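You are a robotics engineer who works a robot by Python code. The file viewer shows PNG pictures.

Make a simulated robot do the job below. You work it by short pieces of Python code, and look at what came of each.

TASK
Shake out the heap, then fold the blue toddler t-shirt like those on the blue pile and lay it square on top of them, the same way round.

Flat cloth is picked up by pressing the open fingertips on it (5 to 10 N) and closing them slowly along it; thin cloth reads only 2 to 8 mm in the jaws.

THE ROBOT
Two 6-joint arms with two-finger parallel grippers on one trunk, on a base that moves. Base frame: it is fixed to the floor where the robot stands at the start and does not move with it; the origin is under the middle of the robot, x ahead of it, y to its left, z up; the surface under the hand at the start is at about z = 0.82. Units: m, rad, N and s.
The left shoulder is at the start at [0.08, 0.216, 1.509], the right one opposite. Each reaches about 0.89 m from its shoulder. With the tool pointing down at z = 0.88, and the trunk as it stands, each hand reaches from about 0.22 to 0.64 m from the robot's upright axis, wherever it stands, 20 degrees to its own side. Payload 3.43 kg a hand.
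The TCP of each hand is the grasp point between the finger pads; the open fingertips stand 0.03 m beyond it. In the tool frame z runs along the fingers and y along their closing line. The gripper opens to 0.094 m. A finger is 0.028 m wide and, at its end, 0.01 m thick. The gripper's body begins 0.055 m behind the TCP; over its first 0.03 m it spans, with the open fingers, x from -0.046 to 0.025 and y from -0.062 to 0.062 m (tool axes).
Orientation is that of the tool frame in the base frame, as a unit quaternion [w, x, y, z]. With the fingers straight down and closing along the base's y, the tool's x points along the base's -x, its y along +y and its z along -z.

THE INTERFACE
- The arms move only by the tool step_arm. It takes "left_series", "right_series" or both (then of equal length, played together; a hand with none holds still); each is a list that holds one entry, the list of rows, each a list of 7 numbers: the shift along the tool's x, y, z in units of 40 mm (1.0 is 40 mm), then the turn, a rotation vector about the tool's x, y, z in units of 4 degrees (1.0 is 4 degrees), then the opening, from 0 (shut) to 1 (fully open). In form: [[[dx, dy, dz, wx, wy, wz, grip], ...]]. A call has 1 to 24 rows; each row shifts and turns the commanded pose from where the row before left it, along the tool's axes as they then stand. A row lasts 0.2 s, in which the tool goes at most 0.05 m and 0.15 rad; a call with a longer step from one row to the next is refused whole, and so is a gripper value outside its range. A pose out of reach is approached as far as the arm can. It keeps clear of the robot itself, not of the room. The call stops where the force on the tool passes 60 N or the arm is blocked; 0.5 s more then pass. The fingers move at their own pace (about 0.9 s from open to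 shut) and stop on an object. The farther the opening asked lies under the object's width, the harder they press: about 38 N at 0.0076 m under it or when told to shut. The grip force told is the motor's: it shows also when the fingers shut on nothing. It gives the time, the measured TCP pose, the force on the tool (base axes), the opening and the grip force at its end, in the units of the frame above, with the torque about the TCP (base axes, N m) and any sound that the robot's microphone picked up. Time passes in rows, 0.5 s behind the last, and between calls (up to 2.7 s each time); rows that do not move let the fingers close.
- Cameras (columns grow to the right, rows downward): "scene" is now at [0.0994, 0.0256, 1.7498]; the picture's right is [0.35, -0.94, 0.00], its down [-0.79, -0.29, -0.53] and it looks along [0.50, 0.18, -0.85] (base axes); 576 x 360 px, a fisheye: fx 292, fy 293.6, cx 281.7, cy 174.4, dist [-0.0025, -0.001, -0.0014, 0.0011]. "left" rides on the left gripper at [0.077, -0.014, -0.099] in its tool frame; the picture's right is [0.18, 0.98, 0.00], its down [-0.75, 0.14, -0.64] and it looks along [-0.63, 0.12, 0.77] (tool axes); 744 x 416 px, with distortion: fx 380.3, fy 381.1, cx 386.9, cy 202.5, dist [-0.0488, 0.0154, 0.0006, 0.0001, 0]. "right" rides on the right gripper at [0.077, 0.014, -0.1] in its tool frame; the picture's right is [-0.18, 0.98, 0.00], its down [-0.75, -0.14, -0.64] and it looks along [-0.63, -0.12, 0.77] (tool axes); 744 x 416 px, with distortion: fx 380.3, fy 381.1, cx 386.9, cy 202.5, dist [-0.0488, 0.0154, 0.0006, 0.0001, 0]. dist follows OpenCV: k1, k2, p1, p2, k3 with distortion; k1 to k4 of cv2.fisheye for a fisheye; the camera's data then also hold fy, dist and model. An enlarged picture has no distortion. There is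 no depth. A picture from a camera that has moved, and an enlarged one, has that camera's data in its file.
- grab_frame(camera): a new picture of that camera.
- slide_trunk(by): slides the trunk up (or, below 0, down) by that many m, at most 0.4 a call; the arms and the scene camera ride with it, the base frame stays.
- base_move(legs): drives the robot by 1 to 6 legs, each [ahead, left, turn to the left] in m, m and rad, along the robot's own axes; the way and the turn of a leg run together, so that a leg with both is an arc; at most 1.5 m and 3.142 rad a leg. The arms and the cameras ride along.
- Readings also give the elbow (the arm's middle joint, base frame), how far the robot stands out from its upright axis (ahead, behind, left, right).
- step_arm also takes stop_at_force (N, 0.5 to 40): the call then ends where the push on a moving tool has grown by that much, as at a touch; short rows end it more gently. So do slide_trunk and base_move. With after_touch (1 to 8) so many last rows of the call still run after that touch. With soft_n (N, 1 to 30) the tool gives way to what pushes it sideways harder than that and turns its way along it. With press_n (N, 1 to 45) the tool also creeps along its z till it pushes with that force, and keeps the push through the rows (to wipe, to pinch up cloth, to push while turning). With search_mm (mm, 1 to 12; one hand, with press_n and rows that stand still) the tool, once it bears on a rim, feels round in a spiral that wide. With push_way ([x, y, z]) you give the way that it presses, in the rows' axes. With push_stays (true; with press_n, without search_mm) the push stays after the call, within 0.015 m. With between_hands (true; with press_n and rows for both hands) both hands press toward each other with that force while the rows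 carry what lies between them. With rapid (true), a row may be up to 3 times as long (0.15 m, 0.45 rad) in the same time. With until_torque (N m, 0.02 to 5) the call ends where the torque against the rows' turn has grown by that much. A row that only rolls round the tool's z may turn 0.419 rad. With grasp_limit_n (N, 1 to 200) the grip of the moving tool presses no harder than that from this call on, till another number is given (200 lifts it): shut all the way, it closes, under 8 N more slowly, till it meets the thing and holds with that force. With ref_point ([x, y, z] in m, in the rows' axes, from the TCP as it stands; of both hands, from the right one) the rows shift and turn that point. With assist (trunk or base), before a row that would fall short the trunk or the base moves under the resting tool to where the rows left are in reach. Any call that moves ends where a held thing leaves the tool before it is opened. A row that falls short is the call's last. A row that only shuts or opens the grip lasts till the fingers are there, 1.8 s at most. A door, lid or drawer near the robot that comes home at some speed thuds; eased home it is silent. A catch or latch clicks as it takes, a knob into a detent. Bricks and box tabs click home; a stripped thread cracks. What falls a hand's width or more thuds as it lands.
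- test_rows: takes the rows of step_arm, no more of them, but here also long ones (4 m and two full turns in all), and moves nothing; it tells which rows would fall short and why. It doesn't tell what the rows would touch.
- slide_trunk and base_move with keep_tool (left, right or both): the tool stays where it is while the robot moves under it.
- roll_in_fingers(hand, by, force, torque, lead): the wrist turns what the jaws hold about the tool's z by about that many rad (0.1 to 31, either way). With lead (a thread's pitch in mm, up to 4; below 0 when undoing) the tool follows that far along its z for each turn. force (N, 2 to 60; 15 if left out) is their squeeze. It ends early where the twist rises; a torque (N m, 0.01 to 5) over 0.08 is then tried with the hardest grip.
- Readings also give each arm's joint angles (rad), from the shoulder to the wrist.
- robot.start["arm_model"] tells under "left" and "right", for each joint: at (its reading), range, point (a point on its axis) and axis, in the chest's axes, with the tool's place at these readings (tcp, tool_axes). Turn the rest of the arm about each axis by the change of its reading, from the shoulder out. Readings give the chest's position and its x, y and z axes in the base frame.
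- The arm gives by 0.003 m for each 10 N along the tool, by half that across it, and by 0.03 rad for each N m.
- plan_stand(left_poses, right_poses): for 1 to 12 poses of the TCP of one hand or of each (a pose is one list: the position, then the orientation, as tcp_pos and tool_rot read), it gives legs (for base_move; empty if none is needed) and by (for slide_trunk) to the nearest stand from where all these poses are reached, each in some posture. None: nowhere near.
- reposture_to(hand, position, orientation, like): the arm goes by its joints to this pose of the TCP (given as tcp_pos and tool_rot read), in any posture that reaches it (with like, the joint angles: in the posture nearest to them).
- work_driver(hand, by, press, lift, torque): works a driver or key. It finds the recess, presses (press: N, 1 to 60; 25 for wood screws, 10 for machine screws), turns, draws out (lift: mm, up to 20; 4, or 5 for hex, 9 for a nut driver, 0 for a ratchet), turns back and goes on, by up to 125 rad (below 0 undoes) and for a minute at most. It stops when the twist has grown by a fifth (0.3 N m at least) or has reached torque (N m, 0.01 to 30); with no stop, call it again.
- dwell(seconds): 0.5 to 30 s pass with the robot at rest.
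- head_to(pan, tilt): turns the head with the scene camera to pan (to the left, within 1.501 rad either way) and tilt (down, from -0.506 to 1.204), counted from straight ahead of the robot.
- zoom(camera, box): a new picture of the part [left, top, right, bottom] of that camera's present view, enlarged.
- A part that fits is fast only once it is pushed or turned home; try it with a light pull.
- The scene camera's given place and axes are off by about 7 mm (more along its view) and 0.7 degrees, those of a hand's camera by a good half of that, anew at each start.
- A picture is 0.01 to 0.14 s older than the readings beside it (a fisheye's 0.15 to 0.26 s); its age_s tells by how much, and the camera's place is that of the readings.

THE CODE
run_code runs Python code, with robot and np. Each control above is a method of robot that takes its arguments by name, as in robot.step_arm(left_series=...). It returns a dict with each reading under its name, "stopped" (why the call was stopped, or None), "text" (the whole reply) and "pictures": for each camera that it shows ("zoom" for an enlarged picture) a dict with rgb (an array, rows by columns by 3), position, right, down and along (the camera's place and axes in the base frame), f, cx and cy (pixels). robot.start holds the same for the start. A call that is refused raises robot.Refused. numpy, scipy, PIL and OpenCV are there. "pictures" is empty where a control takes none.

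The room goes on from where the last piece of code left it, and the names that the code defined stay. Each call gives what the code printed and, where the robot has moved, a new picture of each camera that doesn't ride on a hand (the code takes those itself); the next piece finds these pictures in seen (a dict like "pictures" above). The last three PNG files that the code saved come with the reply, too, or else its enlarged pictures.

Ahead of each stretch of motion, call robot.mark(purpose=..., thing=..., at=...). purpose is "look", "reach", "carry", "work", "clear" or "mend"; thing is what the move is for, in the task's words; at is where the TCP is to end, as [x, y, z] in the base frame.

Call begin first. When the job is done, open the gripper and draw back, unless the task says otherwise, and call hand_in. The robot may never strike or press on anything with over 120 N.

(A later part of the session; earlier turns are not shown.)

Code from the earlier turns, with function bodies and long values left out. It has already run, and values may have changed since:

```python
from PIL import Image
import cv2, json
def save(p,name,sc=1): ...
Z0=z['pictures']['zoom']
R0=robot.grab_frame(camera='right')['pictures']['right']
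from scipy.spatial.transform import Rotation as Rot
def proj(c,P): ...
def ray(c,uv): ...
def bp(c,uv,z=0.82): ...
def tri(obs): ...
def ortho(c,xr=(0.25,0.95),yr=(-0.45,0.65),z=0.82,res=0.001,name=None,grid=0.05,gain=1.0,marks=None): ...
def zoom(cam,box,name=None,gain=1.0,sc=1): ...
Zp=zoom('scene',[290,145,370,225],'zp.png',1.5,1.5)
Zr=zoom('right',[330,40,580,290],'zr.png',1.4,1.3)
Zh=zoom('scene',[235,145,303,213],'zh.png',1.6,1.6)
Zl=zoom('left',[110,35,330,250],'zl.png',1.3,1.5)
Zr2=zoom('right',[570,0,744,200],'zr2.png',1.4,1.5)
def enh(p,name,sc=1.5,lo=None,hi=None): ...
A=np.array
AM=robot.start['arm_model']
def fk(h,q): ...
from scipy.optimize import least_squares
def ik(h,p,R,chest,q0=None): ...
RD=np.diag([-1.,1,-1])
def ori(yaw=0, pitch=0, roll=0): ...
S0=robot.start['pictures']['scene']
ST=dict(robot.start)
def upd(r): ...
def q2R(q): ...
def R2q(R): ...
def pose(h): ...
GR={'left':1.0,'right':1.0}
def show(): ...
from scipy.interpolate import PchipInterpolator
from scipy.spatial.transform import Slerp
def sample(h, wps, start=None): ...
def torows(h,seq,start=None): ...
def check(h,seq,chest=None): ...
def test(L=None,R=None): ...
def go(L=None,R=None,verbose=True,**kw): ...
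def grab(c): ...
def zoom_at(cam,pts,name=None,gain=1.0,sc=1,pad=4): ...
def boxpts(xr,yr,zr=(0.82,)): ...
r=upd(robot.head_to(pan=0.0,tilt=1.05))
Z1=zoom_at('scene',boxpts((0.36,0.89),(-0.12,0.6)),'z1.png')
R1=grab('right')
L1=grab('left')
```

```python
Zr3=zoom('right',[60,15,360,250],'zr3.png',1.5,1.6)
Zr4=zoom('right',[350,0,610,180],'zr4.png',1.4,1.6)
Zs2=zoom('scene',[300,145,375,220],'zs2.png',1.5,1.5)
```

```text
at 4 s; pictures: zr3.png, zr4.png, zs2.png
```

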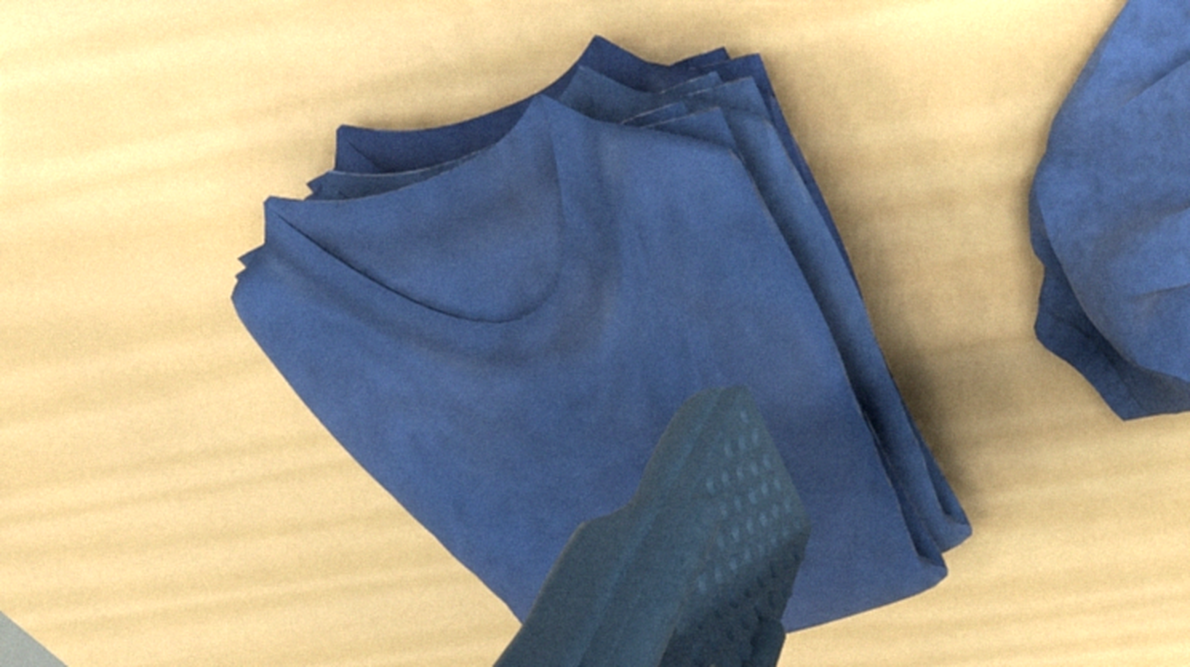

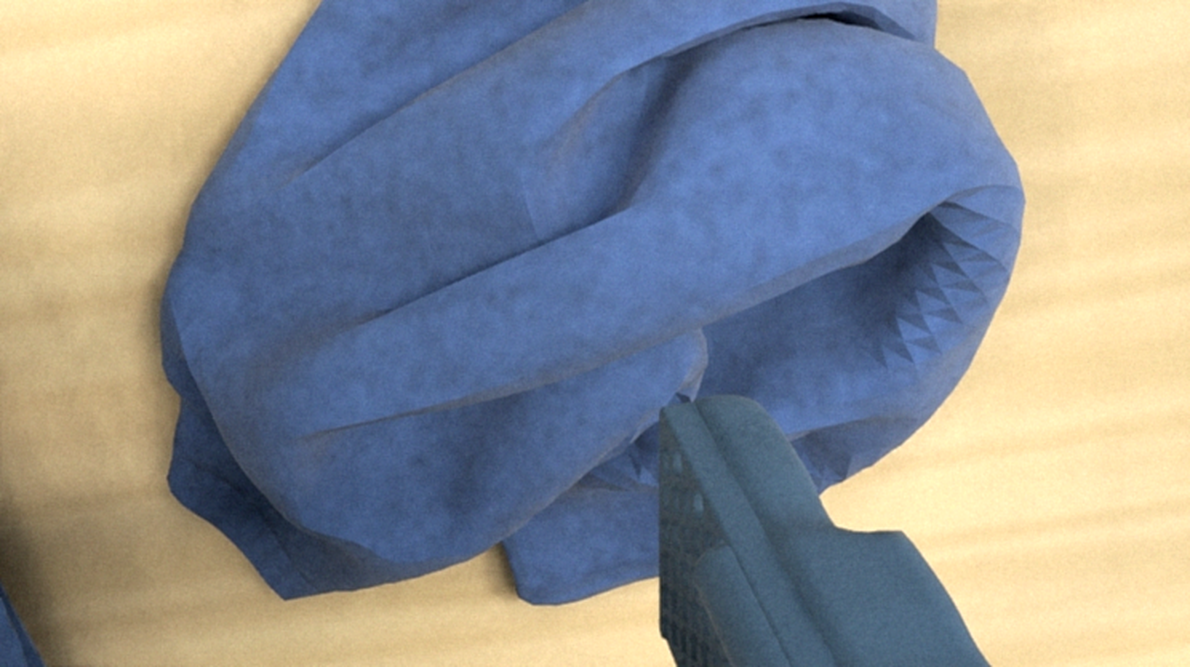

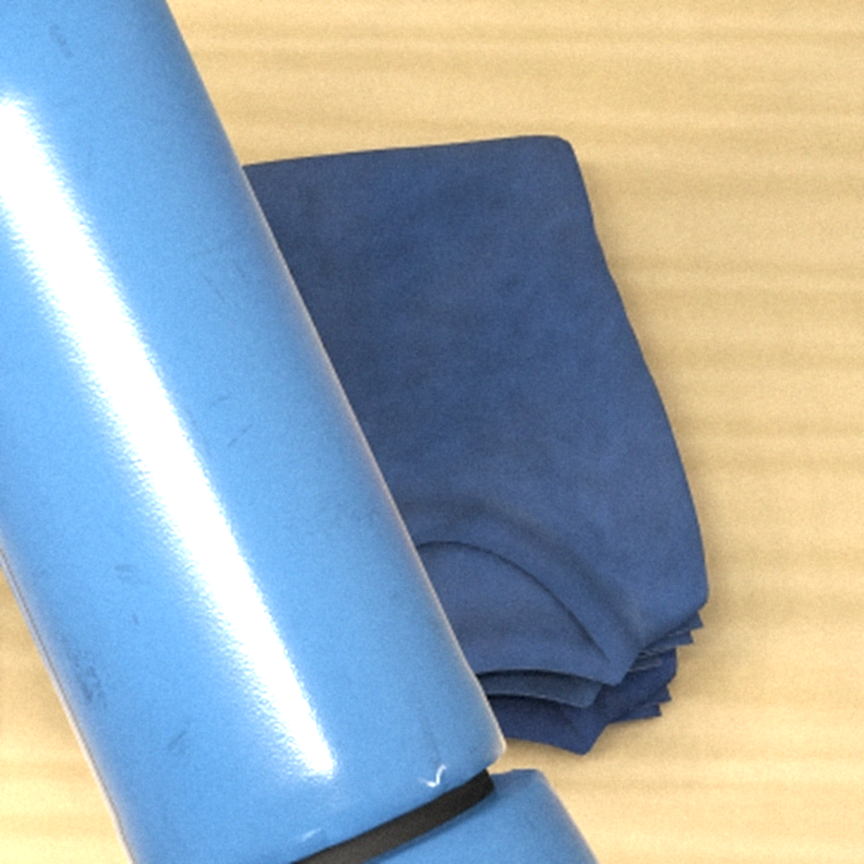

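```python
def T(n,*o): 
    P,e=tri([(c,A(u)/s) for c,u,s in o]); print(n,P,[tuple(x) for x in A(e).tolist()]); return P
T('neckL top',(Zr,(577,93),1.3),(Zr3,(540,94),1.6))
T('neckR top',(Zr,(332,161),1.3),(Zr3,(268,197),1.6))
T('neckL bot',(Zr,(558,42),1.3),(Zr3,(597,35),1.6))
T('neckR bot',(Zr,(333,103),1.3),(Zr3,(341,125),1.6))
T('shL',(Zr,(702,130),1.3),(Zr3,(735,151),1.6))
T('shR',(Zr,(268,240),1.3),(Zr3,(232,297),1.6))
T('hem corner bot',(Zr,(661,55),1.3),(Zr3,(760,55),1.6))
T('farL',(Zp,(265,169),1.5),(Zr3,(946,573),1.6))
T('farR',(Zr,(385,500),1.3),(Zs2,(567,138),1.5))
T('neckR top',(Zs2,(615,685),1.5),(Zr3,(268,197),1.6),(Zr,(332,161),1.3))
T('hemA',(Zr2,(568,575),1.5),(Zr4,(285,599),1.6))
T('hemB',(Zr2,(513,490),1.5),(Zr4,(168,485),1.6))
T('far',(Zr2,(778,582),1.5),(Zr4,(525,602),1.6))
T('bump',(Zr2,(720,530),1.5),(Zr4,(300,528),1.6))
print('bp scene', bp(Z1,(231,351),0.83),bp(Z1,(224,343),0.835),bp(Z1,(256,346),0.83))
```

```text
neckL top [0.5413 0.0577 0.8696] [(0.1, -0.2), (0.0, 0.2)]
neckR top [ 0.5528 -0.033   0.8665] [(0.0, 0.1), (-0.1, -0.1)]
neckL bot [0.5377 0.0594 0.8291] [(0.0, -0.1), (-0.0, 0.1)]
neckR bot [ 0.5472 -0.0316  0.8256] [(0.0, -0.2), (-0.0, 0.2)]
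shL [0.5638 0.102  0.871 ] [(-0.2, 1.0), (0.0, -1.2)]
shR [ 0.579  -0.0639  0.8687] [(0.4, -3.6), (-0.1, 4.1)]
hem corner bot [0.5528 0.1011 0.8234] [(0.0, 0.0), (0.0, -0.1)]
farL [0.7103 0.1196 0.8851] [(-0.2, 2.4), (0.9, 2.2)]
farR [ 0.7529 -0.0387  0.8635] [(4.5, -3.4), (7.3, -3.5)]
neckR top [ 0.552  -0.0286  0.8688] [(12.8, 0.0), (4.1, -1.5), (8.4, -0.6)]
hemA [0.7011 0.1838 0.8209] [(0.1, -0.0), (0.0, 0.0)]
hemB [0.6595 0.159  0.8207] [(0.2, -0.8), (-0.1, 1.0)]
far [0.708  0.25   0.8317] [(0.2, -0.6), (-0.0, 0.7)]
bump [0.6484 0.1957 0.8713] [(-0.2, 1.1), (0.2, -1.3)]
bp scene [0.4946 0.3226 0.83  ] [0.5045 0.3323 0.835 ] [0.5017 0.288  0.83  ]
at 4 s; pictures: none, as the robot has not moved
```

```python
robot.mark(purpose='reach',thing='sleeve and hemmed edge of the heap',at=[0.505,0.305,0.85])
r=upd(robot.slide_trunk(by=-0.075)); show()
gL=A([0.505,0.305,0.85]); gR=A([0.676,0.180,0.85])
L=sample('left',[(7,[0.505,0.36,0.965],ori(-40),0.75),(7,gL+[0,0,0.04],ori(-65),0.62)])
R=sample('right',[(8,[0.64,0.17,0.975],ori(65),0.9),(7,gR+[0,0,0.05],ori(121),0.8)])
check('left',L); check('right',R); test(L+[L[-1]],R)
```

```text
left [0.5158 0.6276 0.9771] z [ 0.  0. -1.] y [0.01 1.   0.  ] F [-0.9, 0.6, -0.2] gap 0.0941 gf 0.1
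right [0.5627 0.2017 0.9772] z [ 0.  0. -1.] y [0.01 1.   0.  ] F [-0.4, 0.3, 0.1] gap 0.0941 gf 0.0
t 5.1 stopped None base [0.0706, 0.2208, -0.002] chest [0.0707, 0.2238, 1.4338]
left n 14 max step 0.0524 max turn 0.099 bad [(1, np.float64(0.002)), (2, np.float64(0.003)), (3, np.float64(0.002))] q [-0.36  0.06  0.    1.69 -0.   -1.75 -0.77]
right n 15 max step 0.016399999999999998 max turn 0.143 bad [] q [-0.32  0.61  0.    0.9  -0.   -1.52 -1.8 ]
every row is in reach
at 5 s; pictures: scene
```

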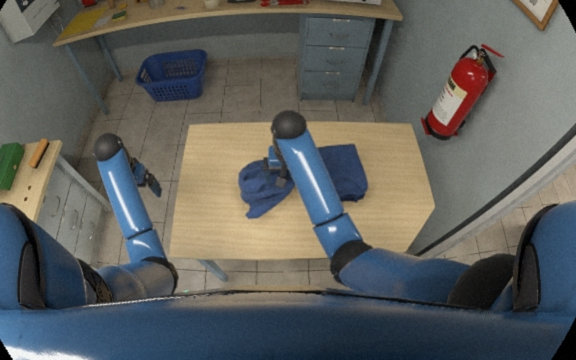

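```python
L=sample('left',[(9,[0.505,0.36,0.95],ori(-40),0.75),(6,gL+[0,0,0.04],ori(-65),0.62)])
go(L,R)
Lc=grab('left'); Rc=grab('right')
def tips(h,p=None,R=None,gap=None):
    pp,RR=pose(h); p=pp if p is None else p; R=RR if R is None else R; gap=ST[h+'_finger_gap'] if gap is None else gap
    return [[p+R@A([sx*0.012,s*(gap/2+t),0.03]) for sx,t in((-1,0),(1,0),(1,0.01),(-1,0.01))] for s in(-1,1)]
def draw(c,polys,name,sc=1.4,gain=1.3):
    im=np.clip(np.asarray(c['rgb']).astype(float)*gain,0,255).astype(np.uint8)
    im=cv2.resize(im,None,fx=sc,fy=sc,interpolation=cv2.INTER_CUBIC)
    for P in polys:
        uv=((proj(c,A(P))+0.5)*sc-0.5).round().astype(np.int32); cv2.polylines(im,[uv],True,(255,0,0),1)
    Image.fromarray(im).save(name)
draw(Lc,tips('left',gL)+tips('left'),'l.png'); draw(Rc,tips('right',gR)+tips('right'),'r.png')
```

```text
left [0.5046 0.3046 0.8897] z [-0.  0. -1.] y [0.91 0.42 0.  ] F [-1.1, -0.9, 1.1] gap 0.06 gf 0.0
right [0.6756 0.1805 0.8998] z [-0. -0. -1.] y [-0.86 -0.51  0.  ] F [-0.7, -0.6, -0.9] gap 0.075 gf 0.0
t 8.6 stopped None base [0.0706, 0.2208, -0.002] chest [0.0704, 0.2237, 1.4338]
at 9 s; pictures: scene, l.png, r.png
```

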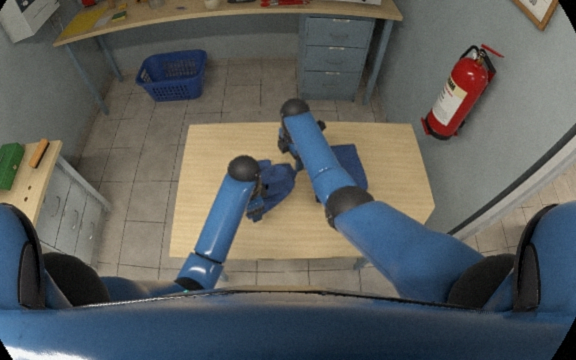

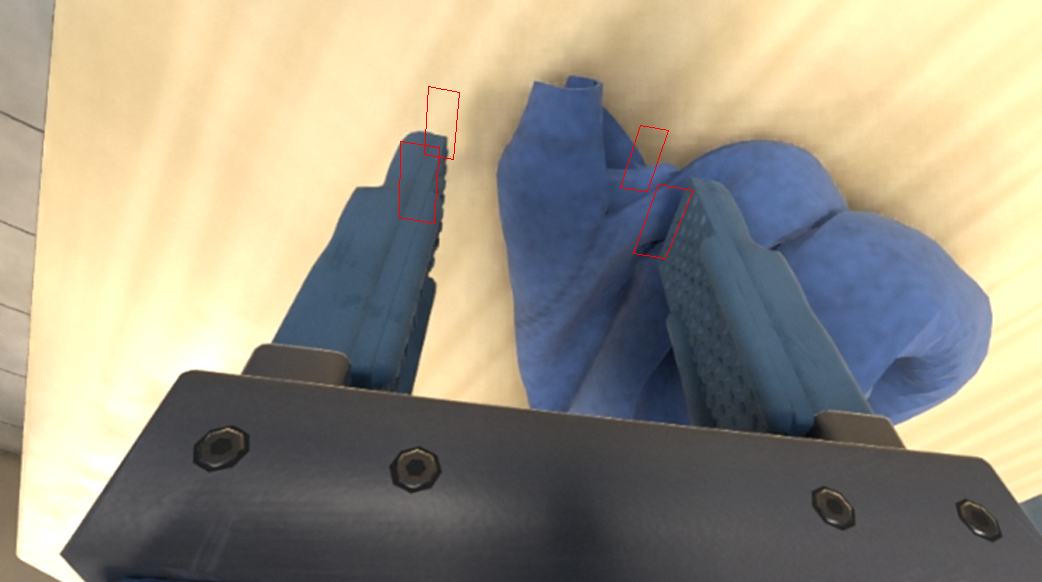

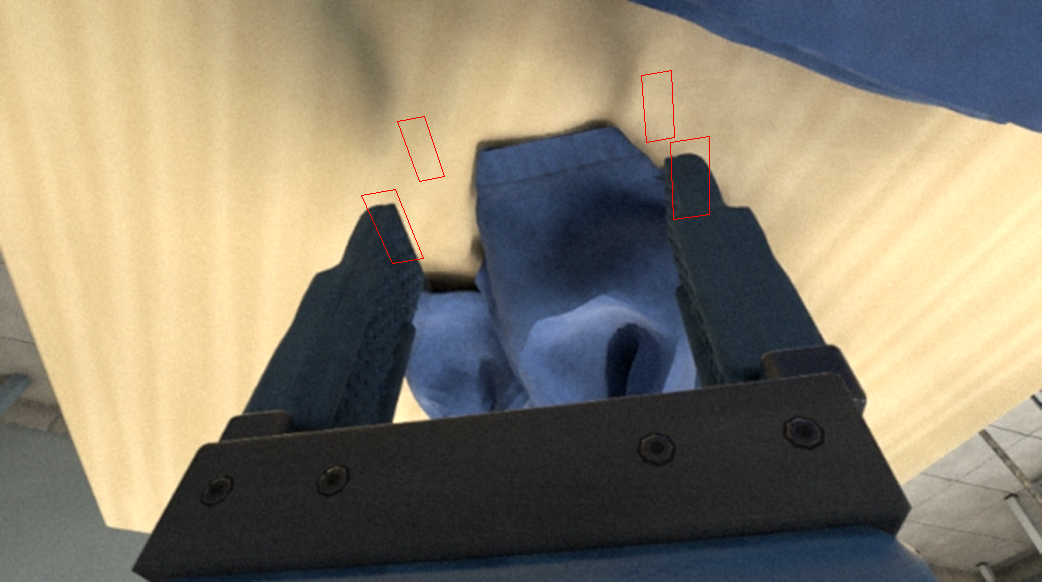

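```python
a=zoom('right',[280,70,520,310],'a.png',1.7,1.5)
b=zoom('left',[330,30,560,300],'b.png',1.2,1.5)
Lc=grab('left'); draw(Lc,tips('left',gL)+tips('left'),'l.png')
```

```text
at 9 s; pictures: a.png, b.png, l.png
```

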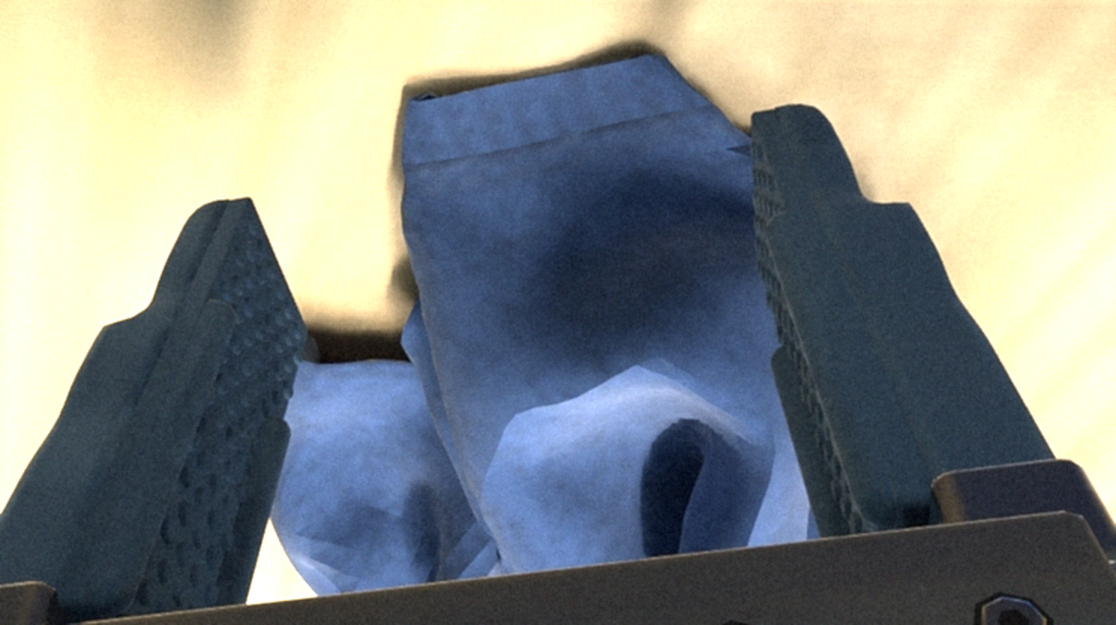

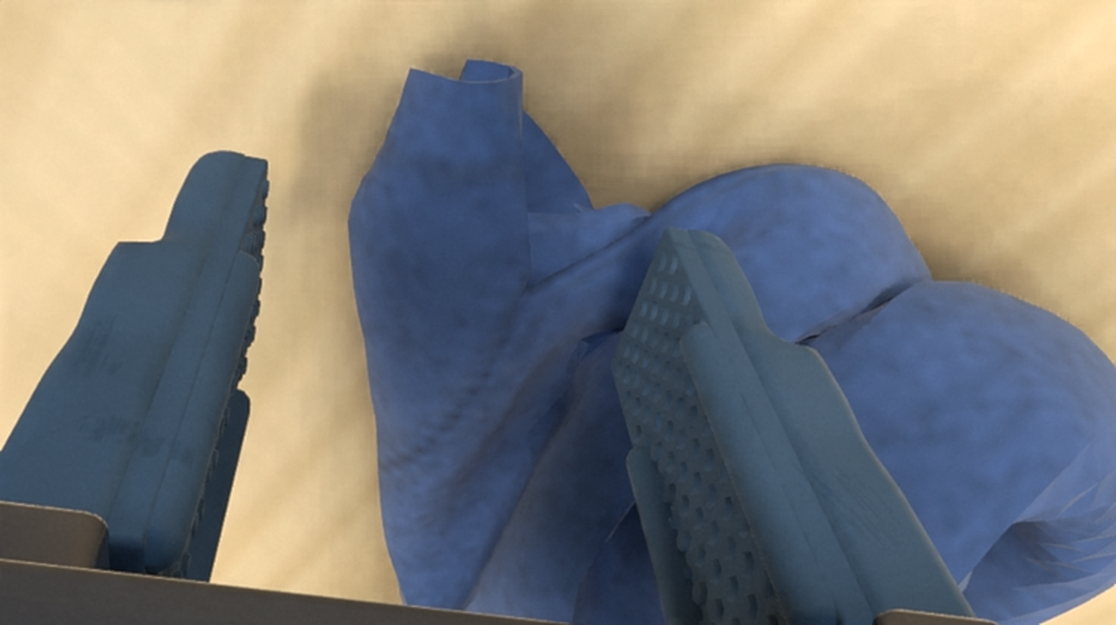

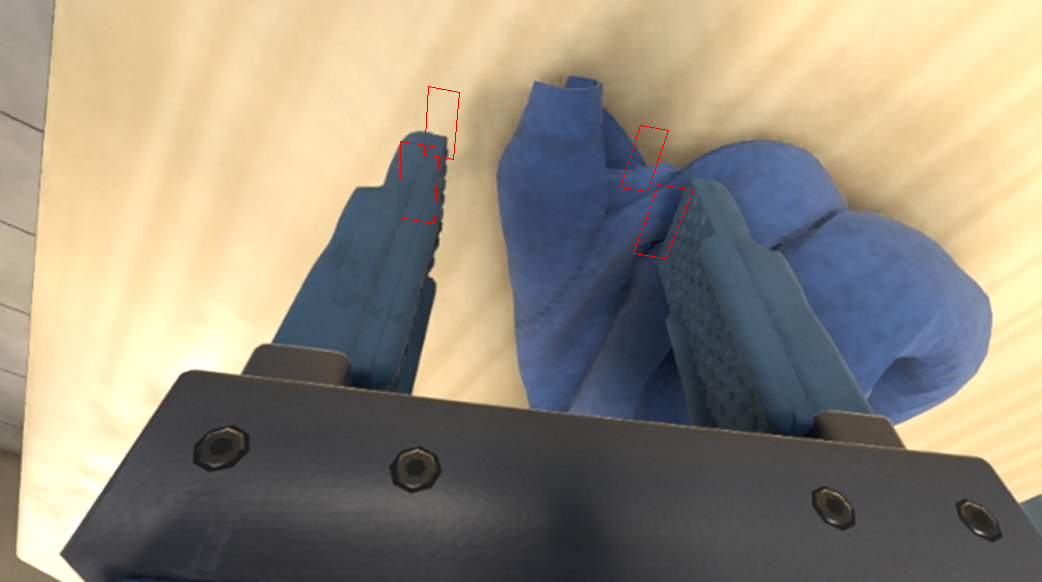

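```python
RL=ori(-65); RRr=ori(121)
gL2=gL+RL@A([0.008,-0.003,0]); gR2=gR+RRr@A([-0.012,0.004,0])
L=sample('left',[(2,gL2+[0,0,0.02],RL,0.62),(2,gL2+[0,0,0.004],RL,0.62)])
R=sample('right',[(2,gR2+[0,0,0.025],RRr,0.8),(2,gR2+[0,0,0.004],RRr,0.8)])
go(L,R)
def pinch(hands,n=7,f=6,pre=3):
    kw={}
    for h in hands:
        g=GR[h]; kw[h+'_series']=[[[0,0,0,0,0,0,g]]*pre+[[0,0,0,0,0,0,float(x)] for x in np.linspace(g,0,n+1)[1:]]+[[0,0,0,0,0,0,0]]*2]
        GR[h]=0
    r=upd(robot.step_arm(press_n=f,**kw)); show(); return r
r=pinch(['left','right']); print(r['text'])
draw(grab('left'),[],'l.png'); draw(grab('right'),[],'r.png')
```

```text
left [0.4987 0.3104 0.856 ] z [ 0.01  0.   -1.  ] y [0.91 0.42 0.01] F [-1.4, 0.5, 6.7] gap 0.0598 gf 0.0
right [0.6667 0.1884 0.8535] z [ 0. -0. -1.] y [-0.85 -0.52 -0.  ] F [-0.3, 0.0, 2.4] gap 0.075 gf 0.7
t 10.5 stopped None base [0.0705, 0.2208, -0.002] chest [0.0695, 0.2236, 1.4339]
left [0.4987 0.3109 0.8557] z [ 0.01 -0.01 -1.  ] y [0.9  0.43 0.  ] F [0.8, 0.2, 5.9] gap 0.0035 gf 24.8
right [0.6675 0.1889 0.8527] z [ 0.  0. -1.] y [-0.86 -0.52 -0.  ] F [-2.2, 0.5, 5.8] gap 0.0067 gf 26.6
t 15.1 stopped None base [0.0705, 0.2208, -0.002] chest [0.069, 0.2236, 1.4338]
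time: 15.1
left_tcp_pos: [0.4987, 0.3109, 0.8557]
left_tool_rot: [0.005, 0.535, 0.845, -0.001]
left_wrist_force: [0.8, 0.2, 5.9]
left_mean force: [0.61, 0.12, 5.72]
left_moment: [-0.01, 0.05, 0.04]
left_finger_gap: 0.0035
left_grasp_force: 24.8
left_joint angles: [-0.344, 0.035, 0.0, 1.613, 0.003, -1.641, -0.778]
left_elbow: [0.198, 0.422, 1.073]
right_tcp_pos: [0.6675, 0.1889, 0.8527]
right_tool_rot: [-0.002, 0.871, -0.491, -0.001]
right_wrist_force: [-2.2, 0.5, 5.8]
right_mean force: [-1.58, -0.38, 5.39]
right_moment: [0.0, -0.03, 0.1]
right_finger_gap: 0.0067
right_grasp_force: 26.6
right_joint angles: [-0.34, 0.654, 0.0, 0.675, 0.003, -1.328, -1.782]
right_elbow: [0.385, 0.09, 1.169]
left joints allow a turn about the tool's z of: [2.094, -3.665]
right joints allow a turn about the tool's z of: [4.712, -1.222]
trunk travel left (down, up): [-0.765, 0.075]
robot x, y, heading: [0.0705, 0.2208, -0.002]
stands out: [0.65, 0.39, 0.37, 0.37]
chest position: [0.069, 0.2236, 1.4338]
chest axes: [[1.0, -0.0055, 0.001], [0.0055, 1.0, 0.0], [-0.001, 0.0, 1.0]]
head pan, tilt: [-0.002, 1.051]
at 15 s; pictures: scene, l.png, r.png
```

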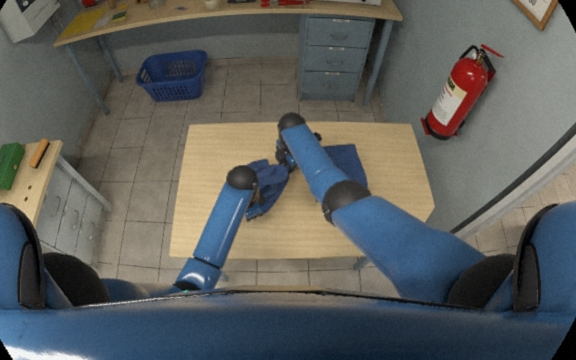

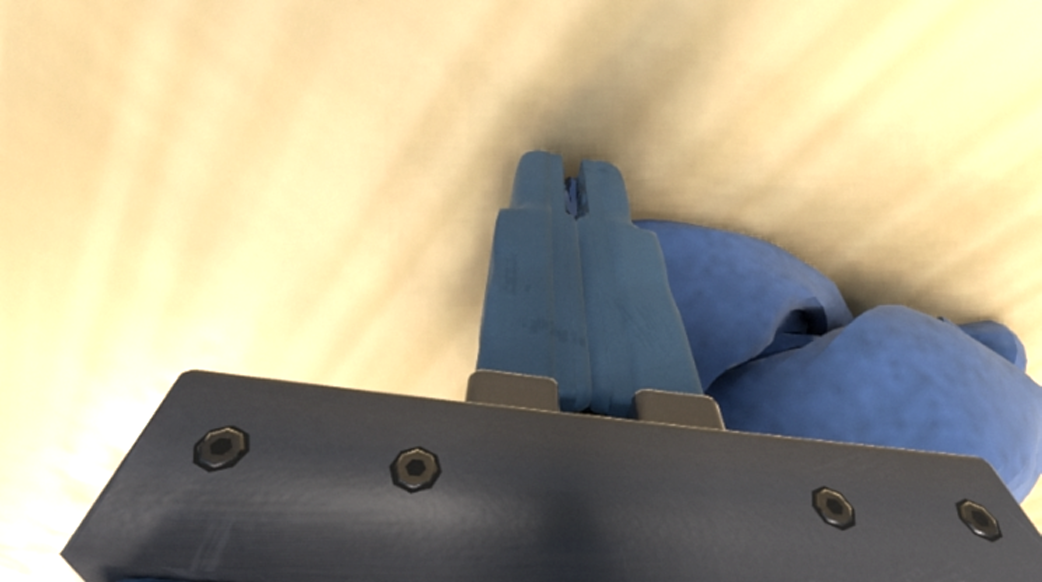

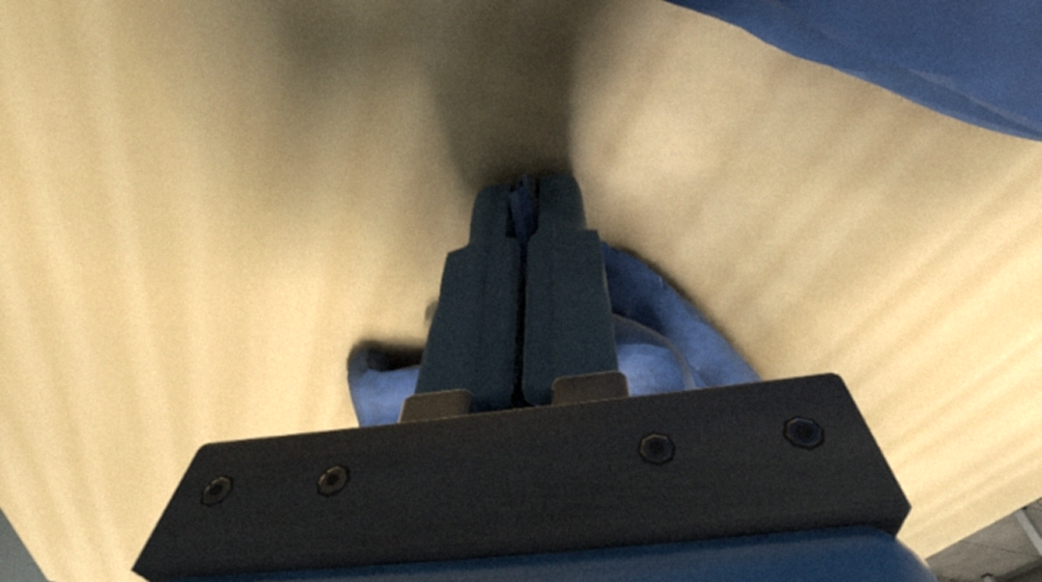

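```python
robot.mark(purpose='work',thing='heap: lift it to shake it out',at=[0.62,0.45,1.30])
r=upd(robot.slide_trunk(by=0.075)); show()
L=sample('left',[(7,[0.55,0.39,1.10],ori(-80,28),0),(8,[0.62,0.45,1.30],ori(-90,70),0)])
R=sample('right',[(7,[0.64,0.20,1.10],ori(103,28),0),(8,[0.62,0.22,1.30],ori(90,70),0)])
check('left',L); check('right',R); test(L,R)
```

```text
left [0.4987 0.3111 0.9281] z [ 0. -0. -1.] y [0.9  0.43 0.  ] F [-1.0, -0.8, 0.8] gap 0.0035 gf 25.4
right [0.6674 0.1884 0.9245] z [ 0.  0. -1.] y [-0.86 -0.52 -0.  ] F [-1.1, 1.6, -0.2] gap 0.0066 gf 26.7
t 17.0 stopped None base [0.0705, 0.2208, -0.002] chest [0.0705, 0.2237, 1.5084]
left n 15 max step 0.028399999999999998 max turn 0.094 bad [] q [ 0.05  0.03  0.    2.43  0.04 -1.24 -1.6 ]
right n 15 max step 0.0256 max turn 0.096 bad [] q [-0.66  0.2   0.    2.2  -0.63 -1.32 -1.13]
every row is in reach
at 17 s; pictures: scene
```

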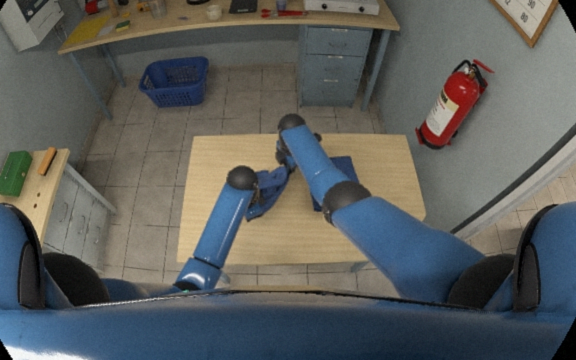

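```python
go(L,R)
Z2=zoom_at('scene',boxpts((0.5,0.75),(0.1,0.6),(0.82,1.33)),'z.png',1.3,1.5)
draw(grab('left'),[],'l.png'); draw(grab('right'),[],'r.png')
```

```text
left [0.6218 0.4493 1.3003] z [ 0.94 -0.01 -0.34] y [0.34 0.   0.94] F [0.8, -0.5, -0.7] gap 0.0034 gf 24.8
right [0.6196 0.2208 1.3009] z [ 0.94  0.   -0.34] y [-0.34 -0.   -0.94] F [2.7, 1.0, 0.1] gap 0.0066 gf 25.8
t 20.6 stopped None base [0.0706, 0.2208, -0.002] chest [0.0707, 0.2239, 1.5083]
at 21 s; pictures: scene, z.png, l.png, r.png
```

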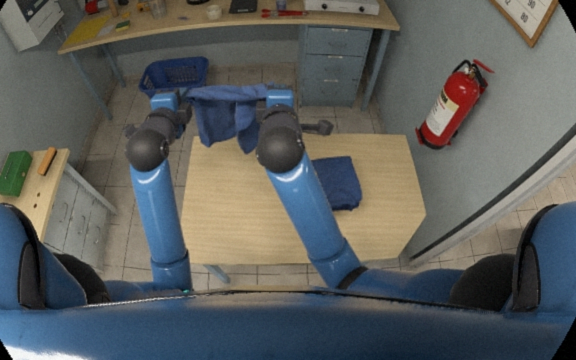

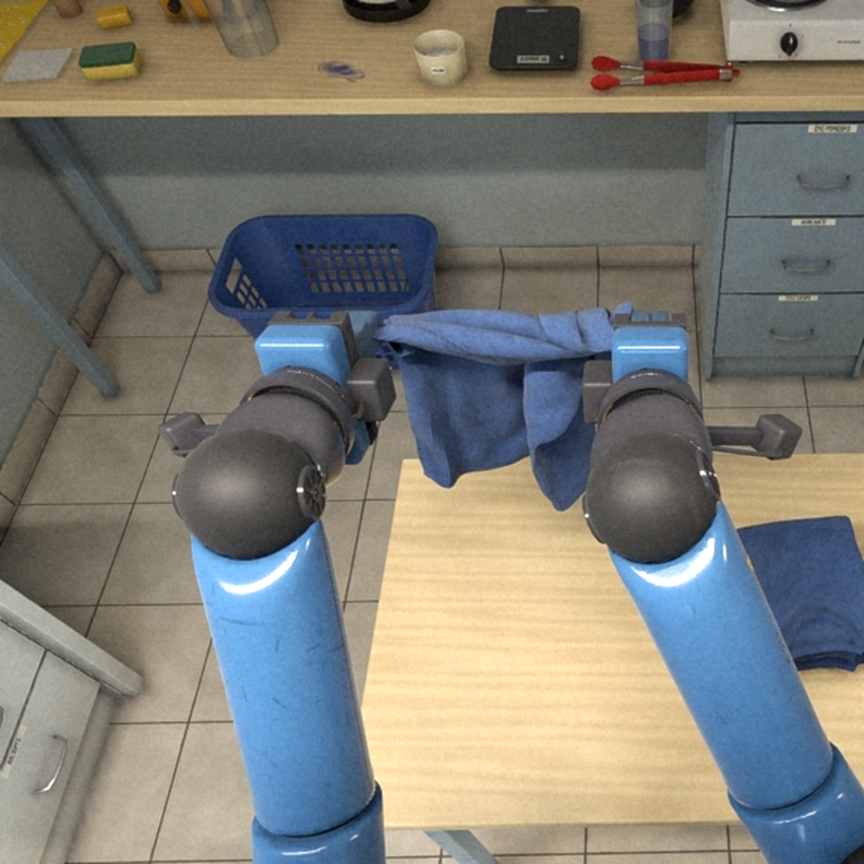

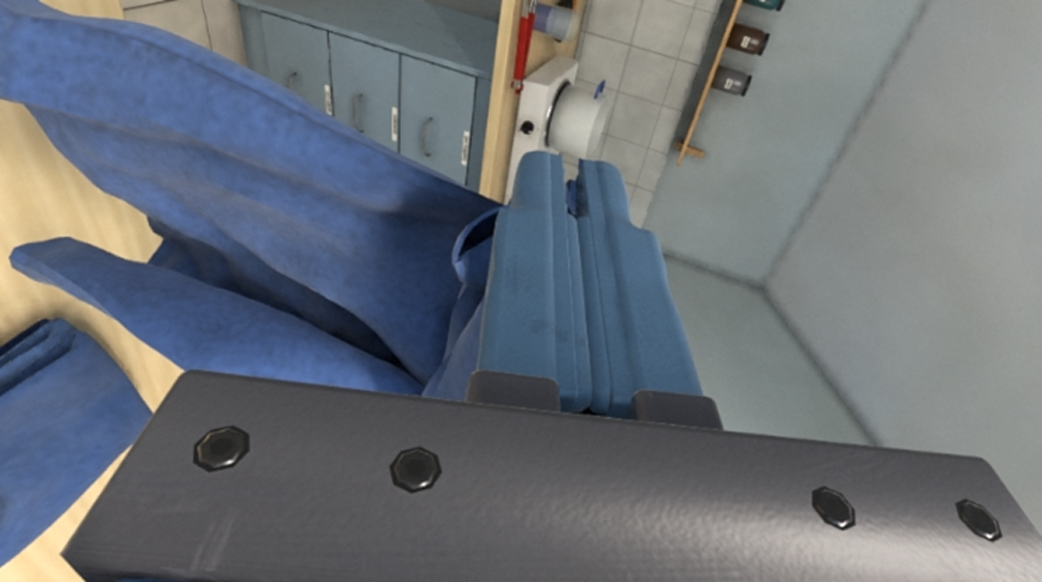

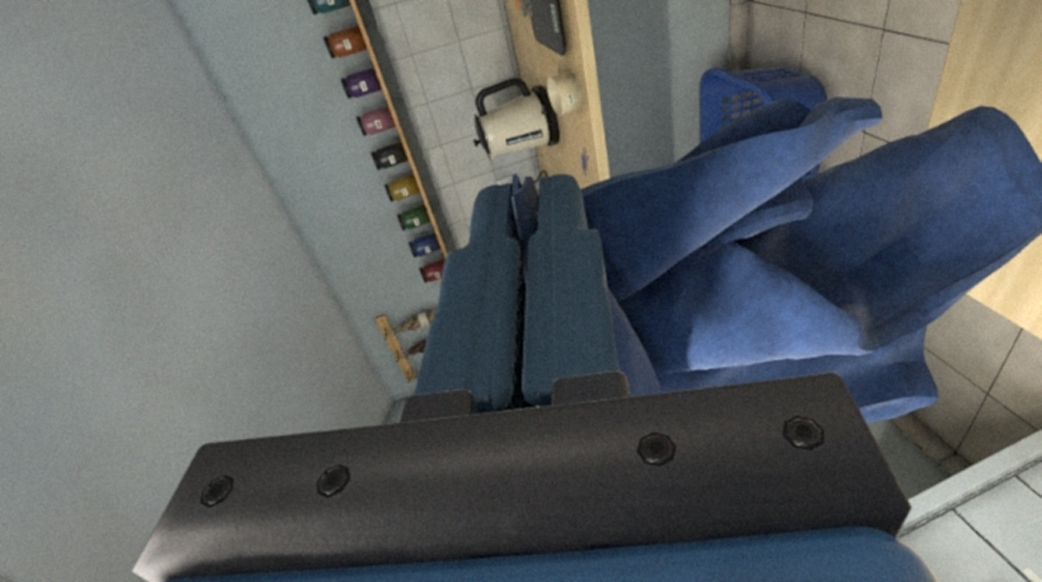

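```python
a=zoom('scene',[170,65,290,170],'a.png',1.5,1.7)
```

```text
at 22 s; pictures: a.png
```

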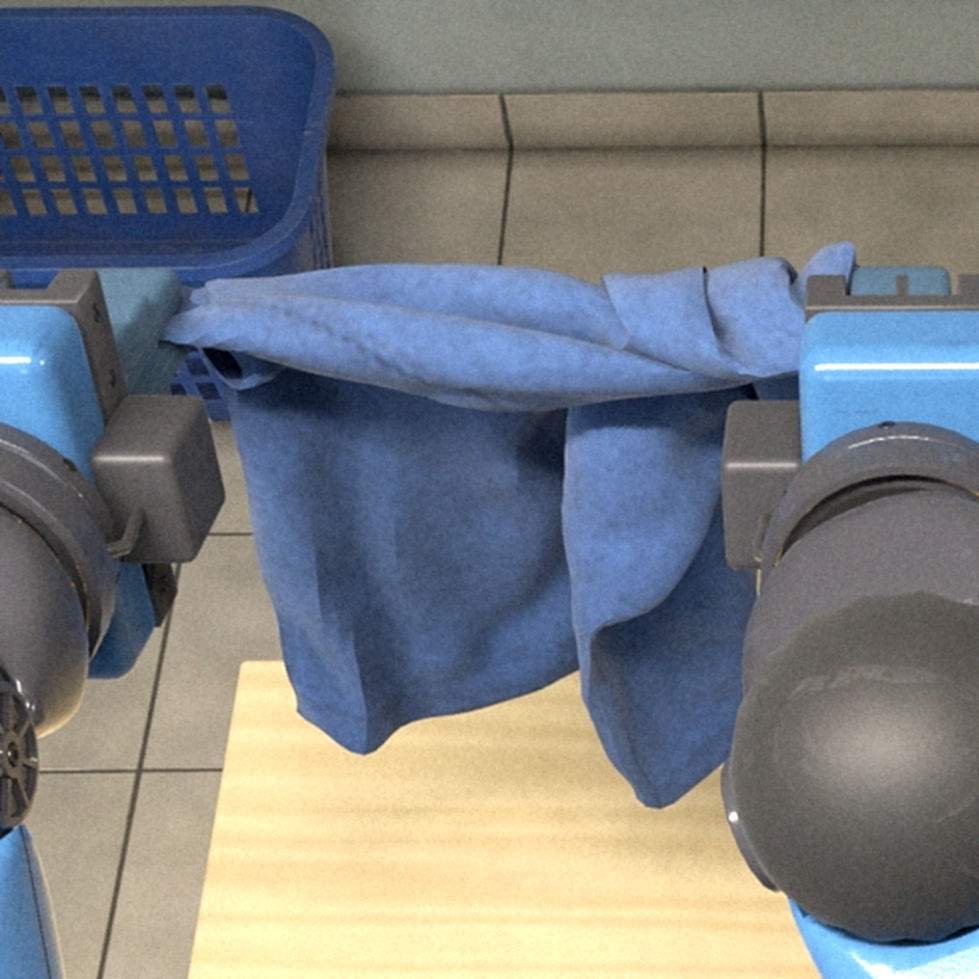

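```python
robot.mark(purpose='work',thing='spread the t-shirt for shaking',at=[0.62,0.485,1.30])
L=sample('left',[(7,[0.62,0.485,1.30],ori(-90,70),0)])
R=sample('right',[(7,[0.62,0.185,1.30],ori(90,70),0)])
r=go(L,R,stop_at_force=6)
a=zoom('scene',[165,60,295,190],'a.png',1.5,1.7)
draw(grab('left'),[],'l.png'); draw(grab('right'),[],'r.png')
```

```text
left [0.6198 0.4814 1.3001] z [ 0.94 -0.   -0.34] y [ 0.34 -0.    0.94] F [0.5, -4.8, 1.1] gap 0.0034 gf 24.7
right [0.62   0.1884 1.2995] z [ 0.94 -0.   -0.34] y [-0.34 -0.   -0.94] F [2.8, 4.2, 1.4] gap 0.0066 gf 26.2
t 24.4 stopped stopped in row 7 (left hand): the force on the tool changed by as much as was asked; the commanded pose now lies on the row's line, as far along as the tool got base [0.0706, 0.2208, -0.002] chest [0.0708, 0.2238, 1.5083]
at 25 s; pictures: scene, a.png, l.png, r.png
```

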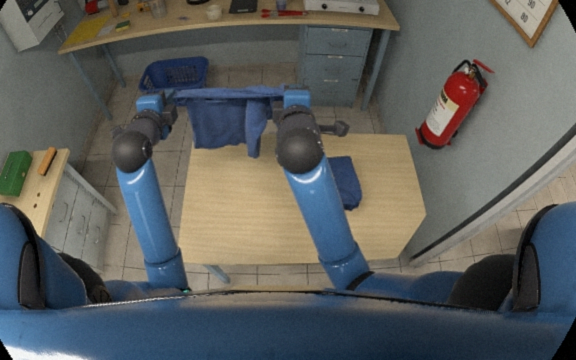

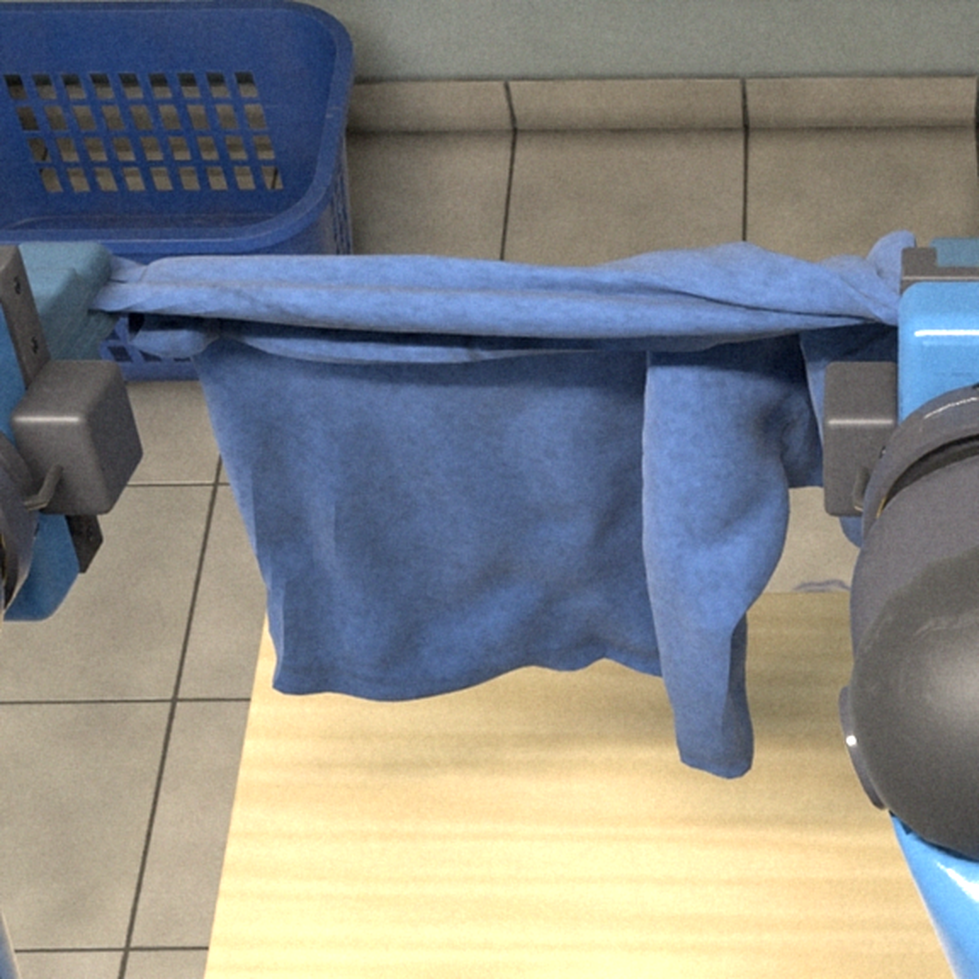

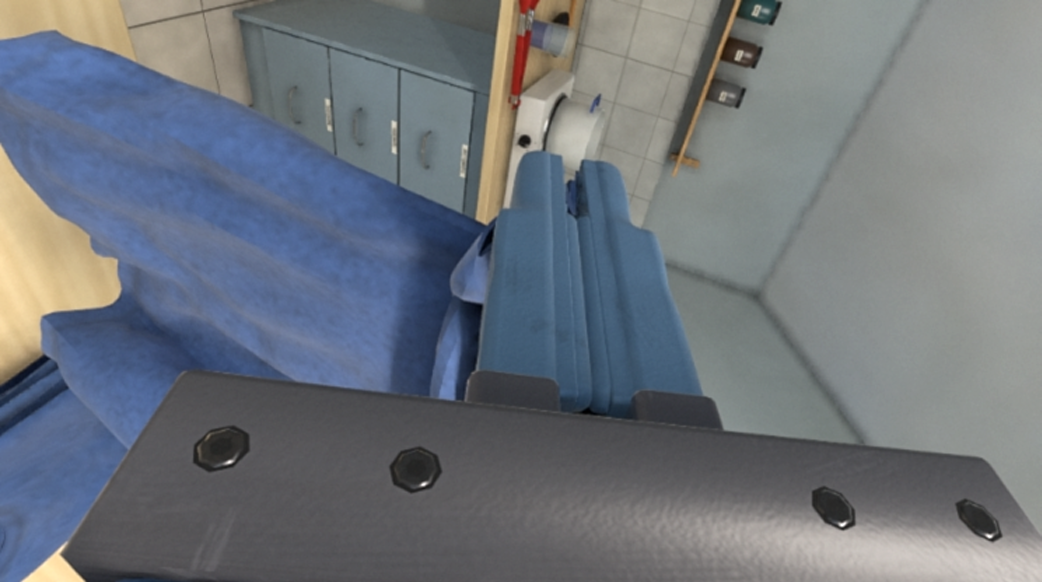

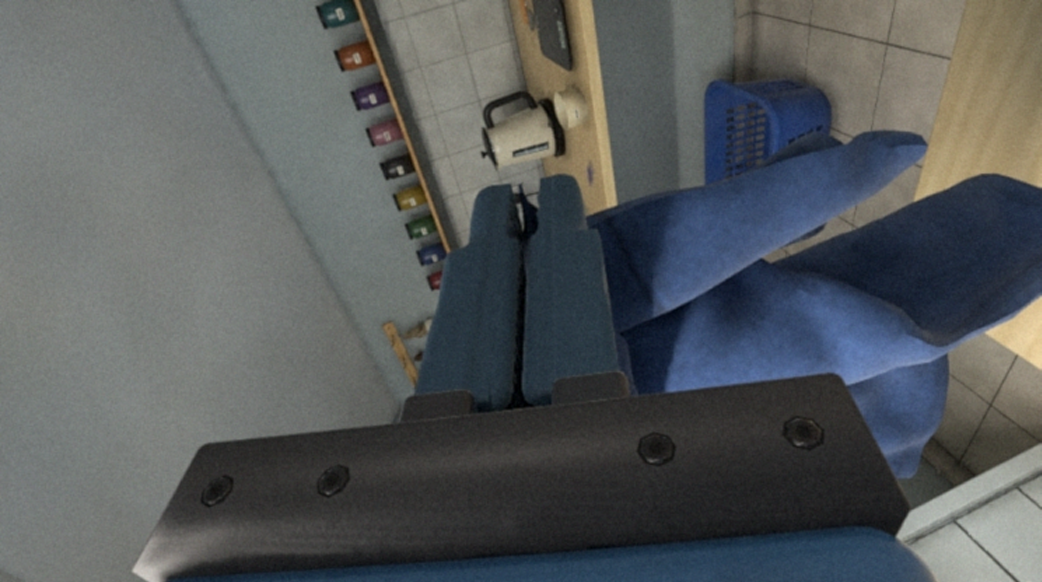

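```python
robot.mark(purpose='work',thing='shake out the t-shirt',at=[0.62,0.47,1.30])
def shake(pL,pR,RL,RR,offs):
    L=[(A(pL)+A(o),RL,0) for o in offs]; R=[(A(pR)+A(o),RR,0) for o in offs]
    check('left',L); check('right',R); return L,R
up=[0.04,0,0.05]; dn=[-0.03,0,-0.045]
offs=[[0,0,0],up,up,dn,dn,up,up,dn,dn,up,up,dn,dn,[0,0,0],[0,0,0],[0,0,0]]
L,R=shake([0.62,0.472,1.30],[0.62,0.198,1.30],ori(-90,70),ori(90,70),offs)
r=go(L,R,rapid=True)
```

```text
left n 16 max step 0.11800000000000001 max turn 0.005 bad [] q [ 0.13  0.03  0.    2.43  0.12 -1.24 -1.65]
right n 16 max step 0.11800000000000001 max turn 0.009 bad [] q [-0.61  0.17  0.    2.24 -0.58 -1.31 -1.17]
left [0.6183 0.4722 1.3004] z [ 0.94  0.01 -0.34] y [0.34 0.   0.94] F [0.0, -1.2, 0.7] gap 0.0034 gf 24.7
right [0.6175 0.1964 1.301 ] z [ 0.94 -0.   -0.34] y [-0.34 -0.   -0.94] F [3.1, 1.8, 0.0] gap 0.0066 gf 26.3
t 30.7 stopped None base [0.0705, 0.2208, -0.002] chest [0.0709, 0.2236, 1.5083]
at 31 s; pictures: scene
```

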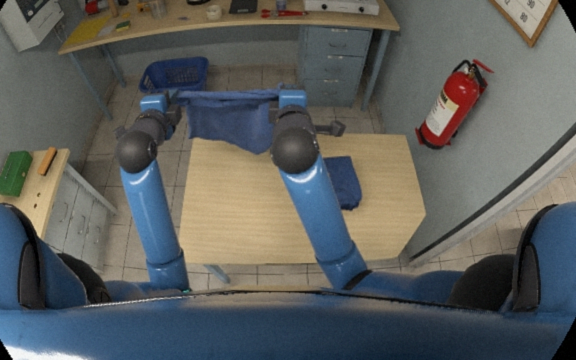

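```python
a=zoom('scene',[165,60,305,190],'a.png',1.5,1.7)
draw(grab('left'),[],'l.png'); draw(grab('right'),[],'r.png')
```

```text
at 32 s; pictures: a.png, l.png, r.png
```

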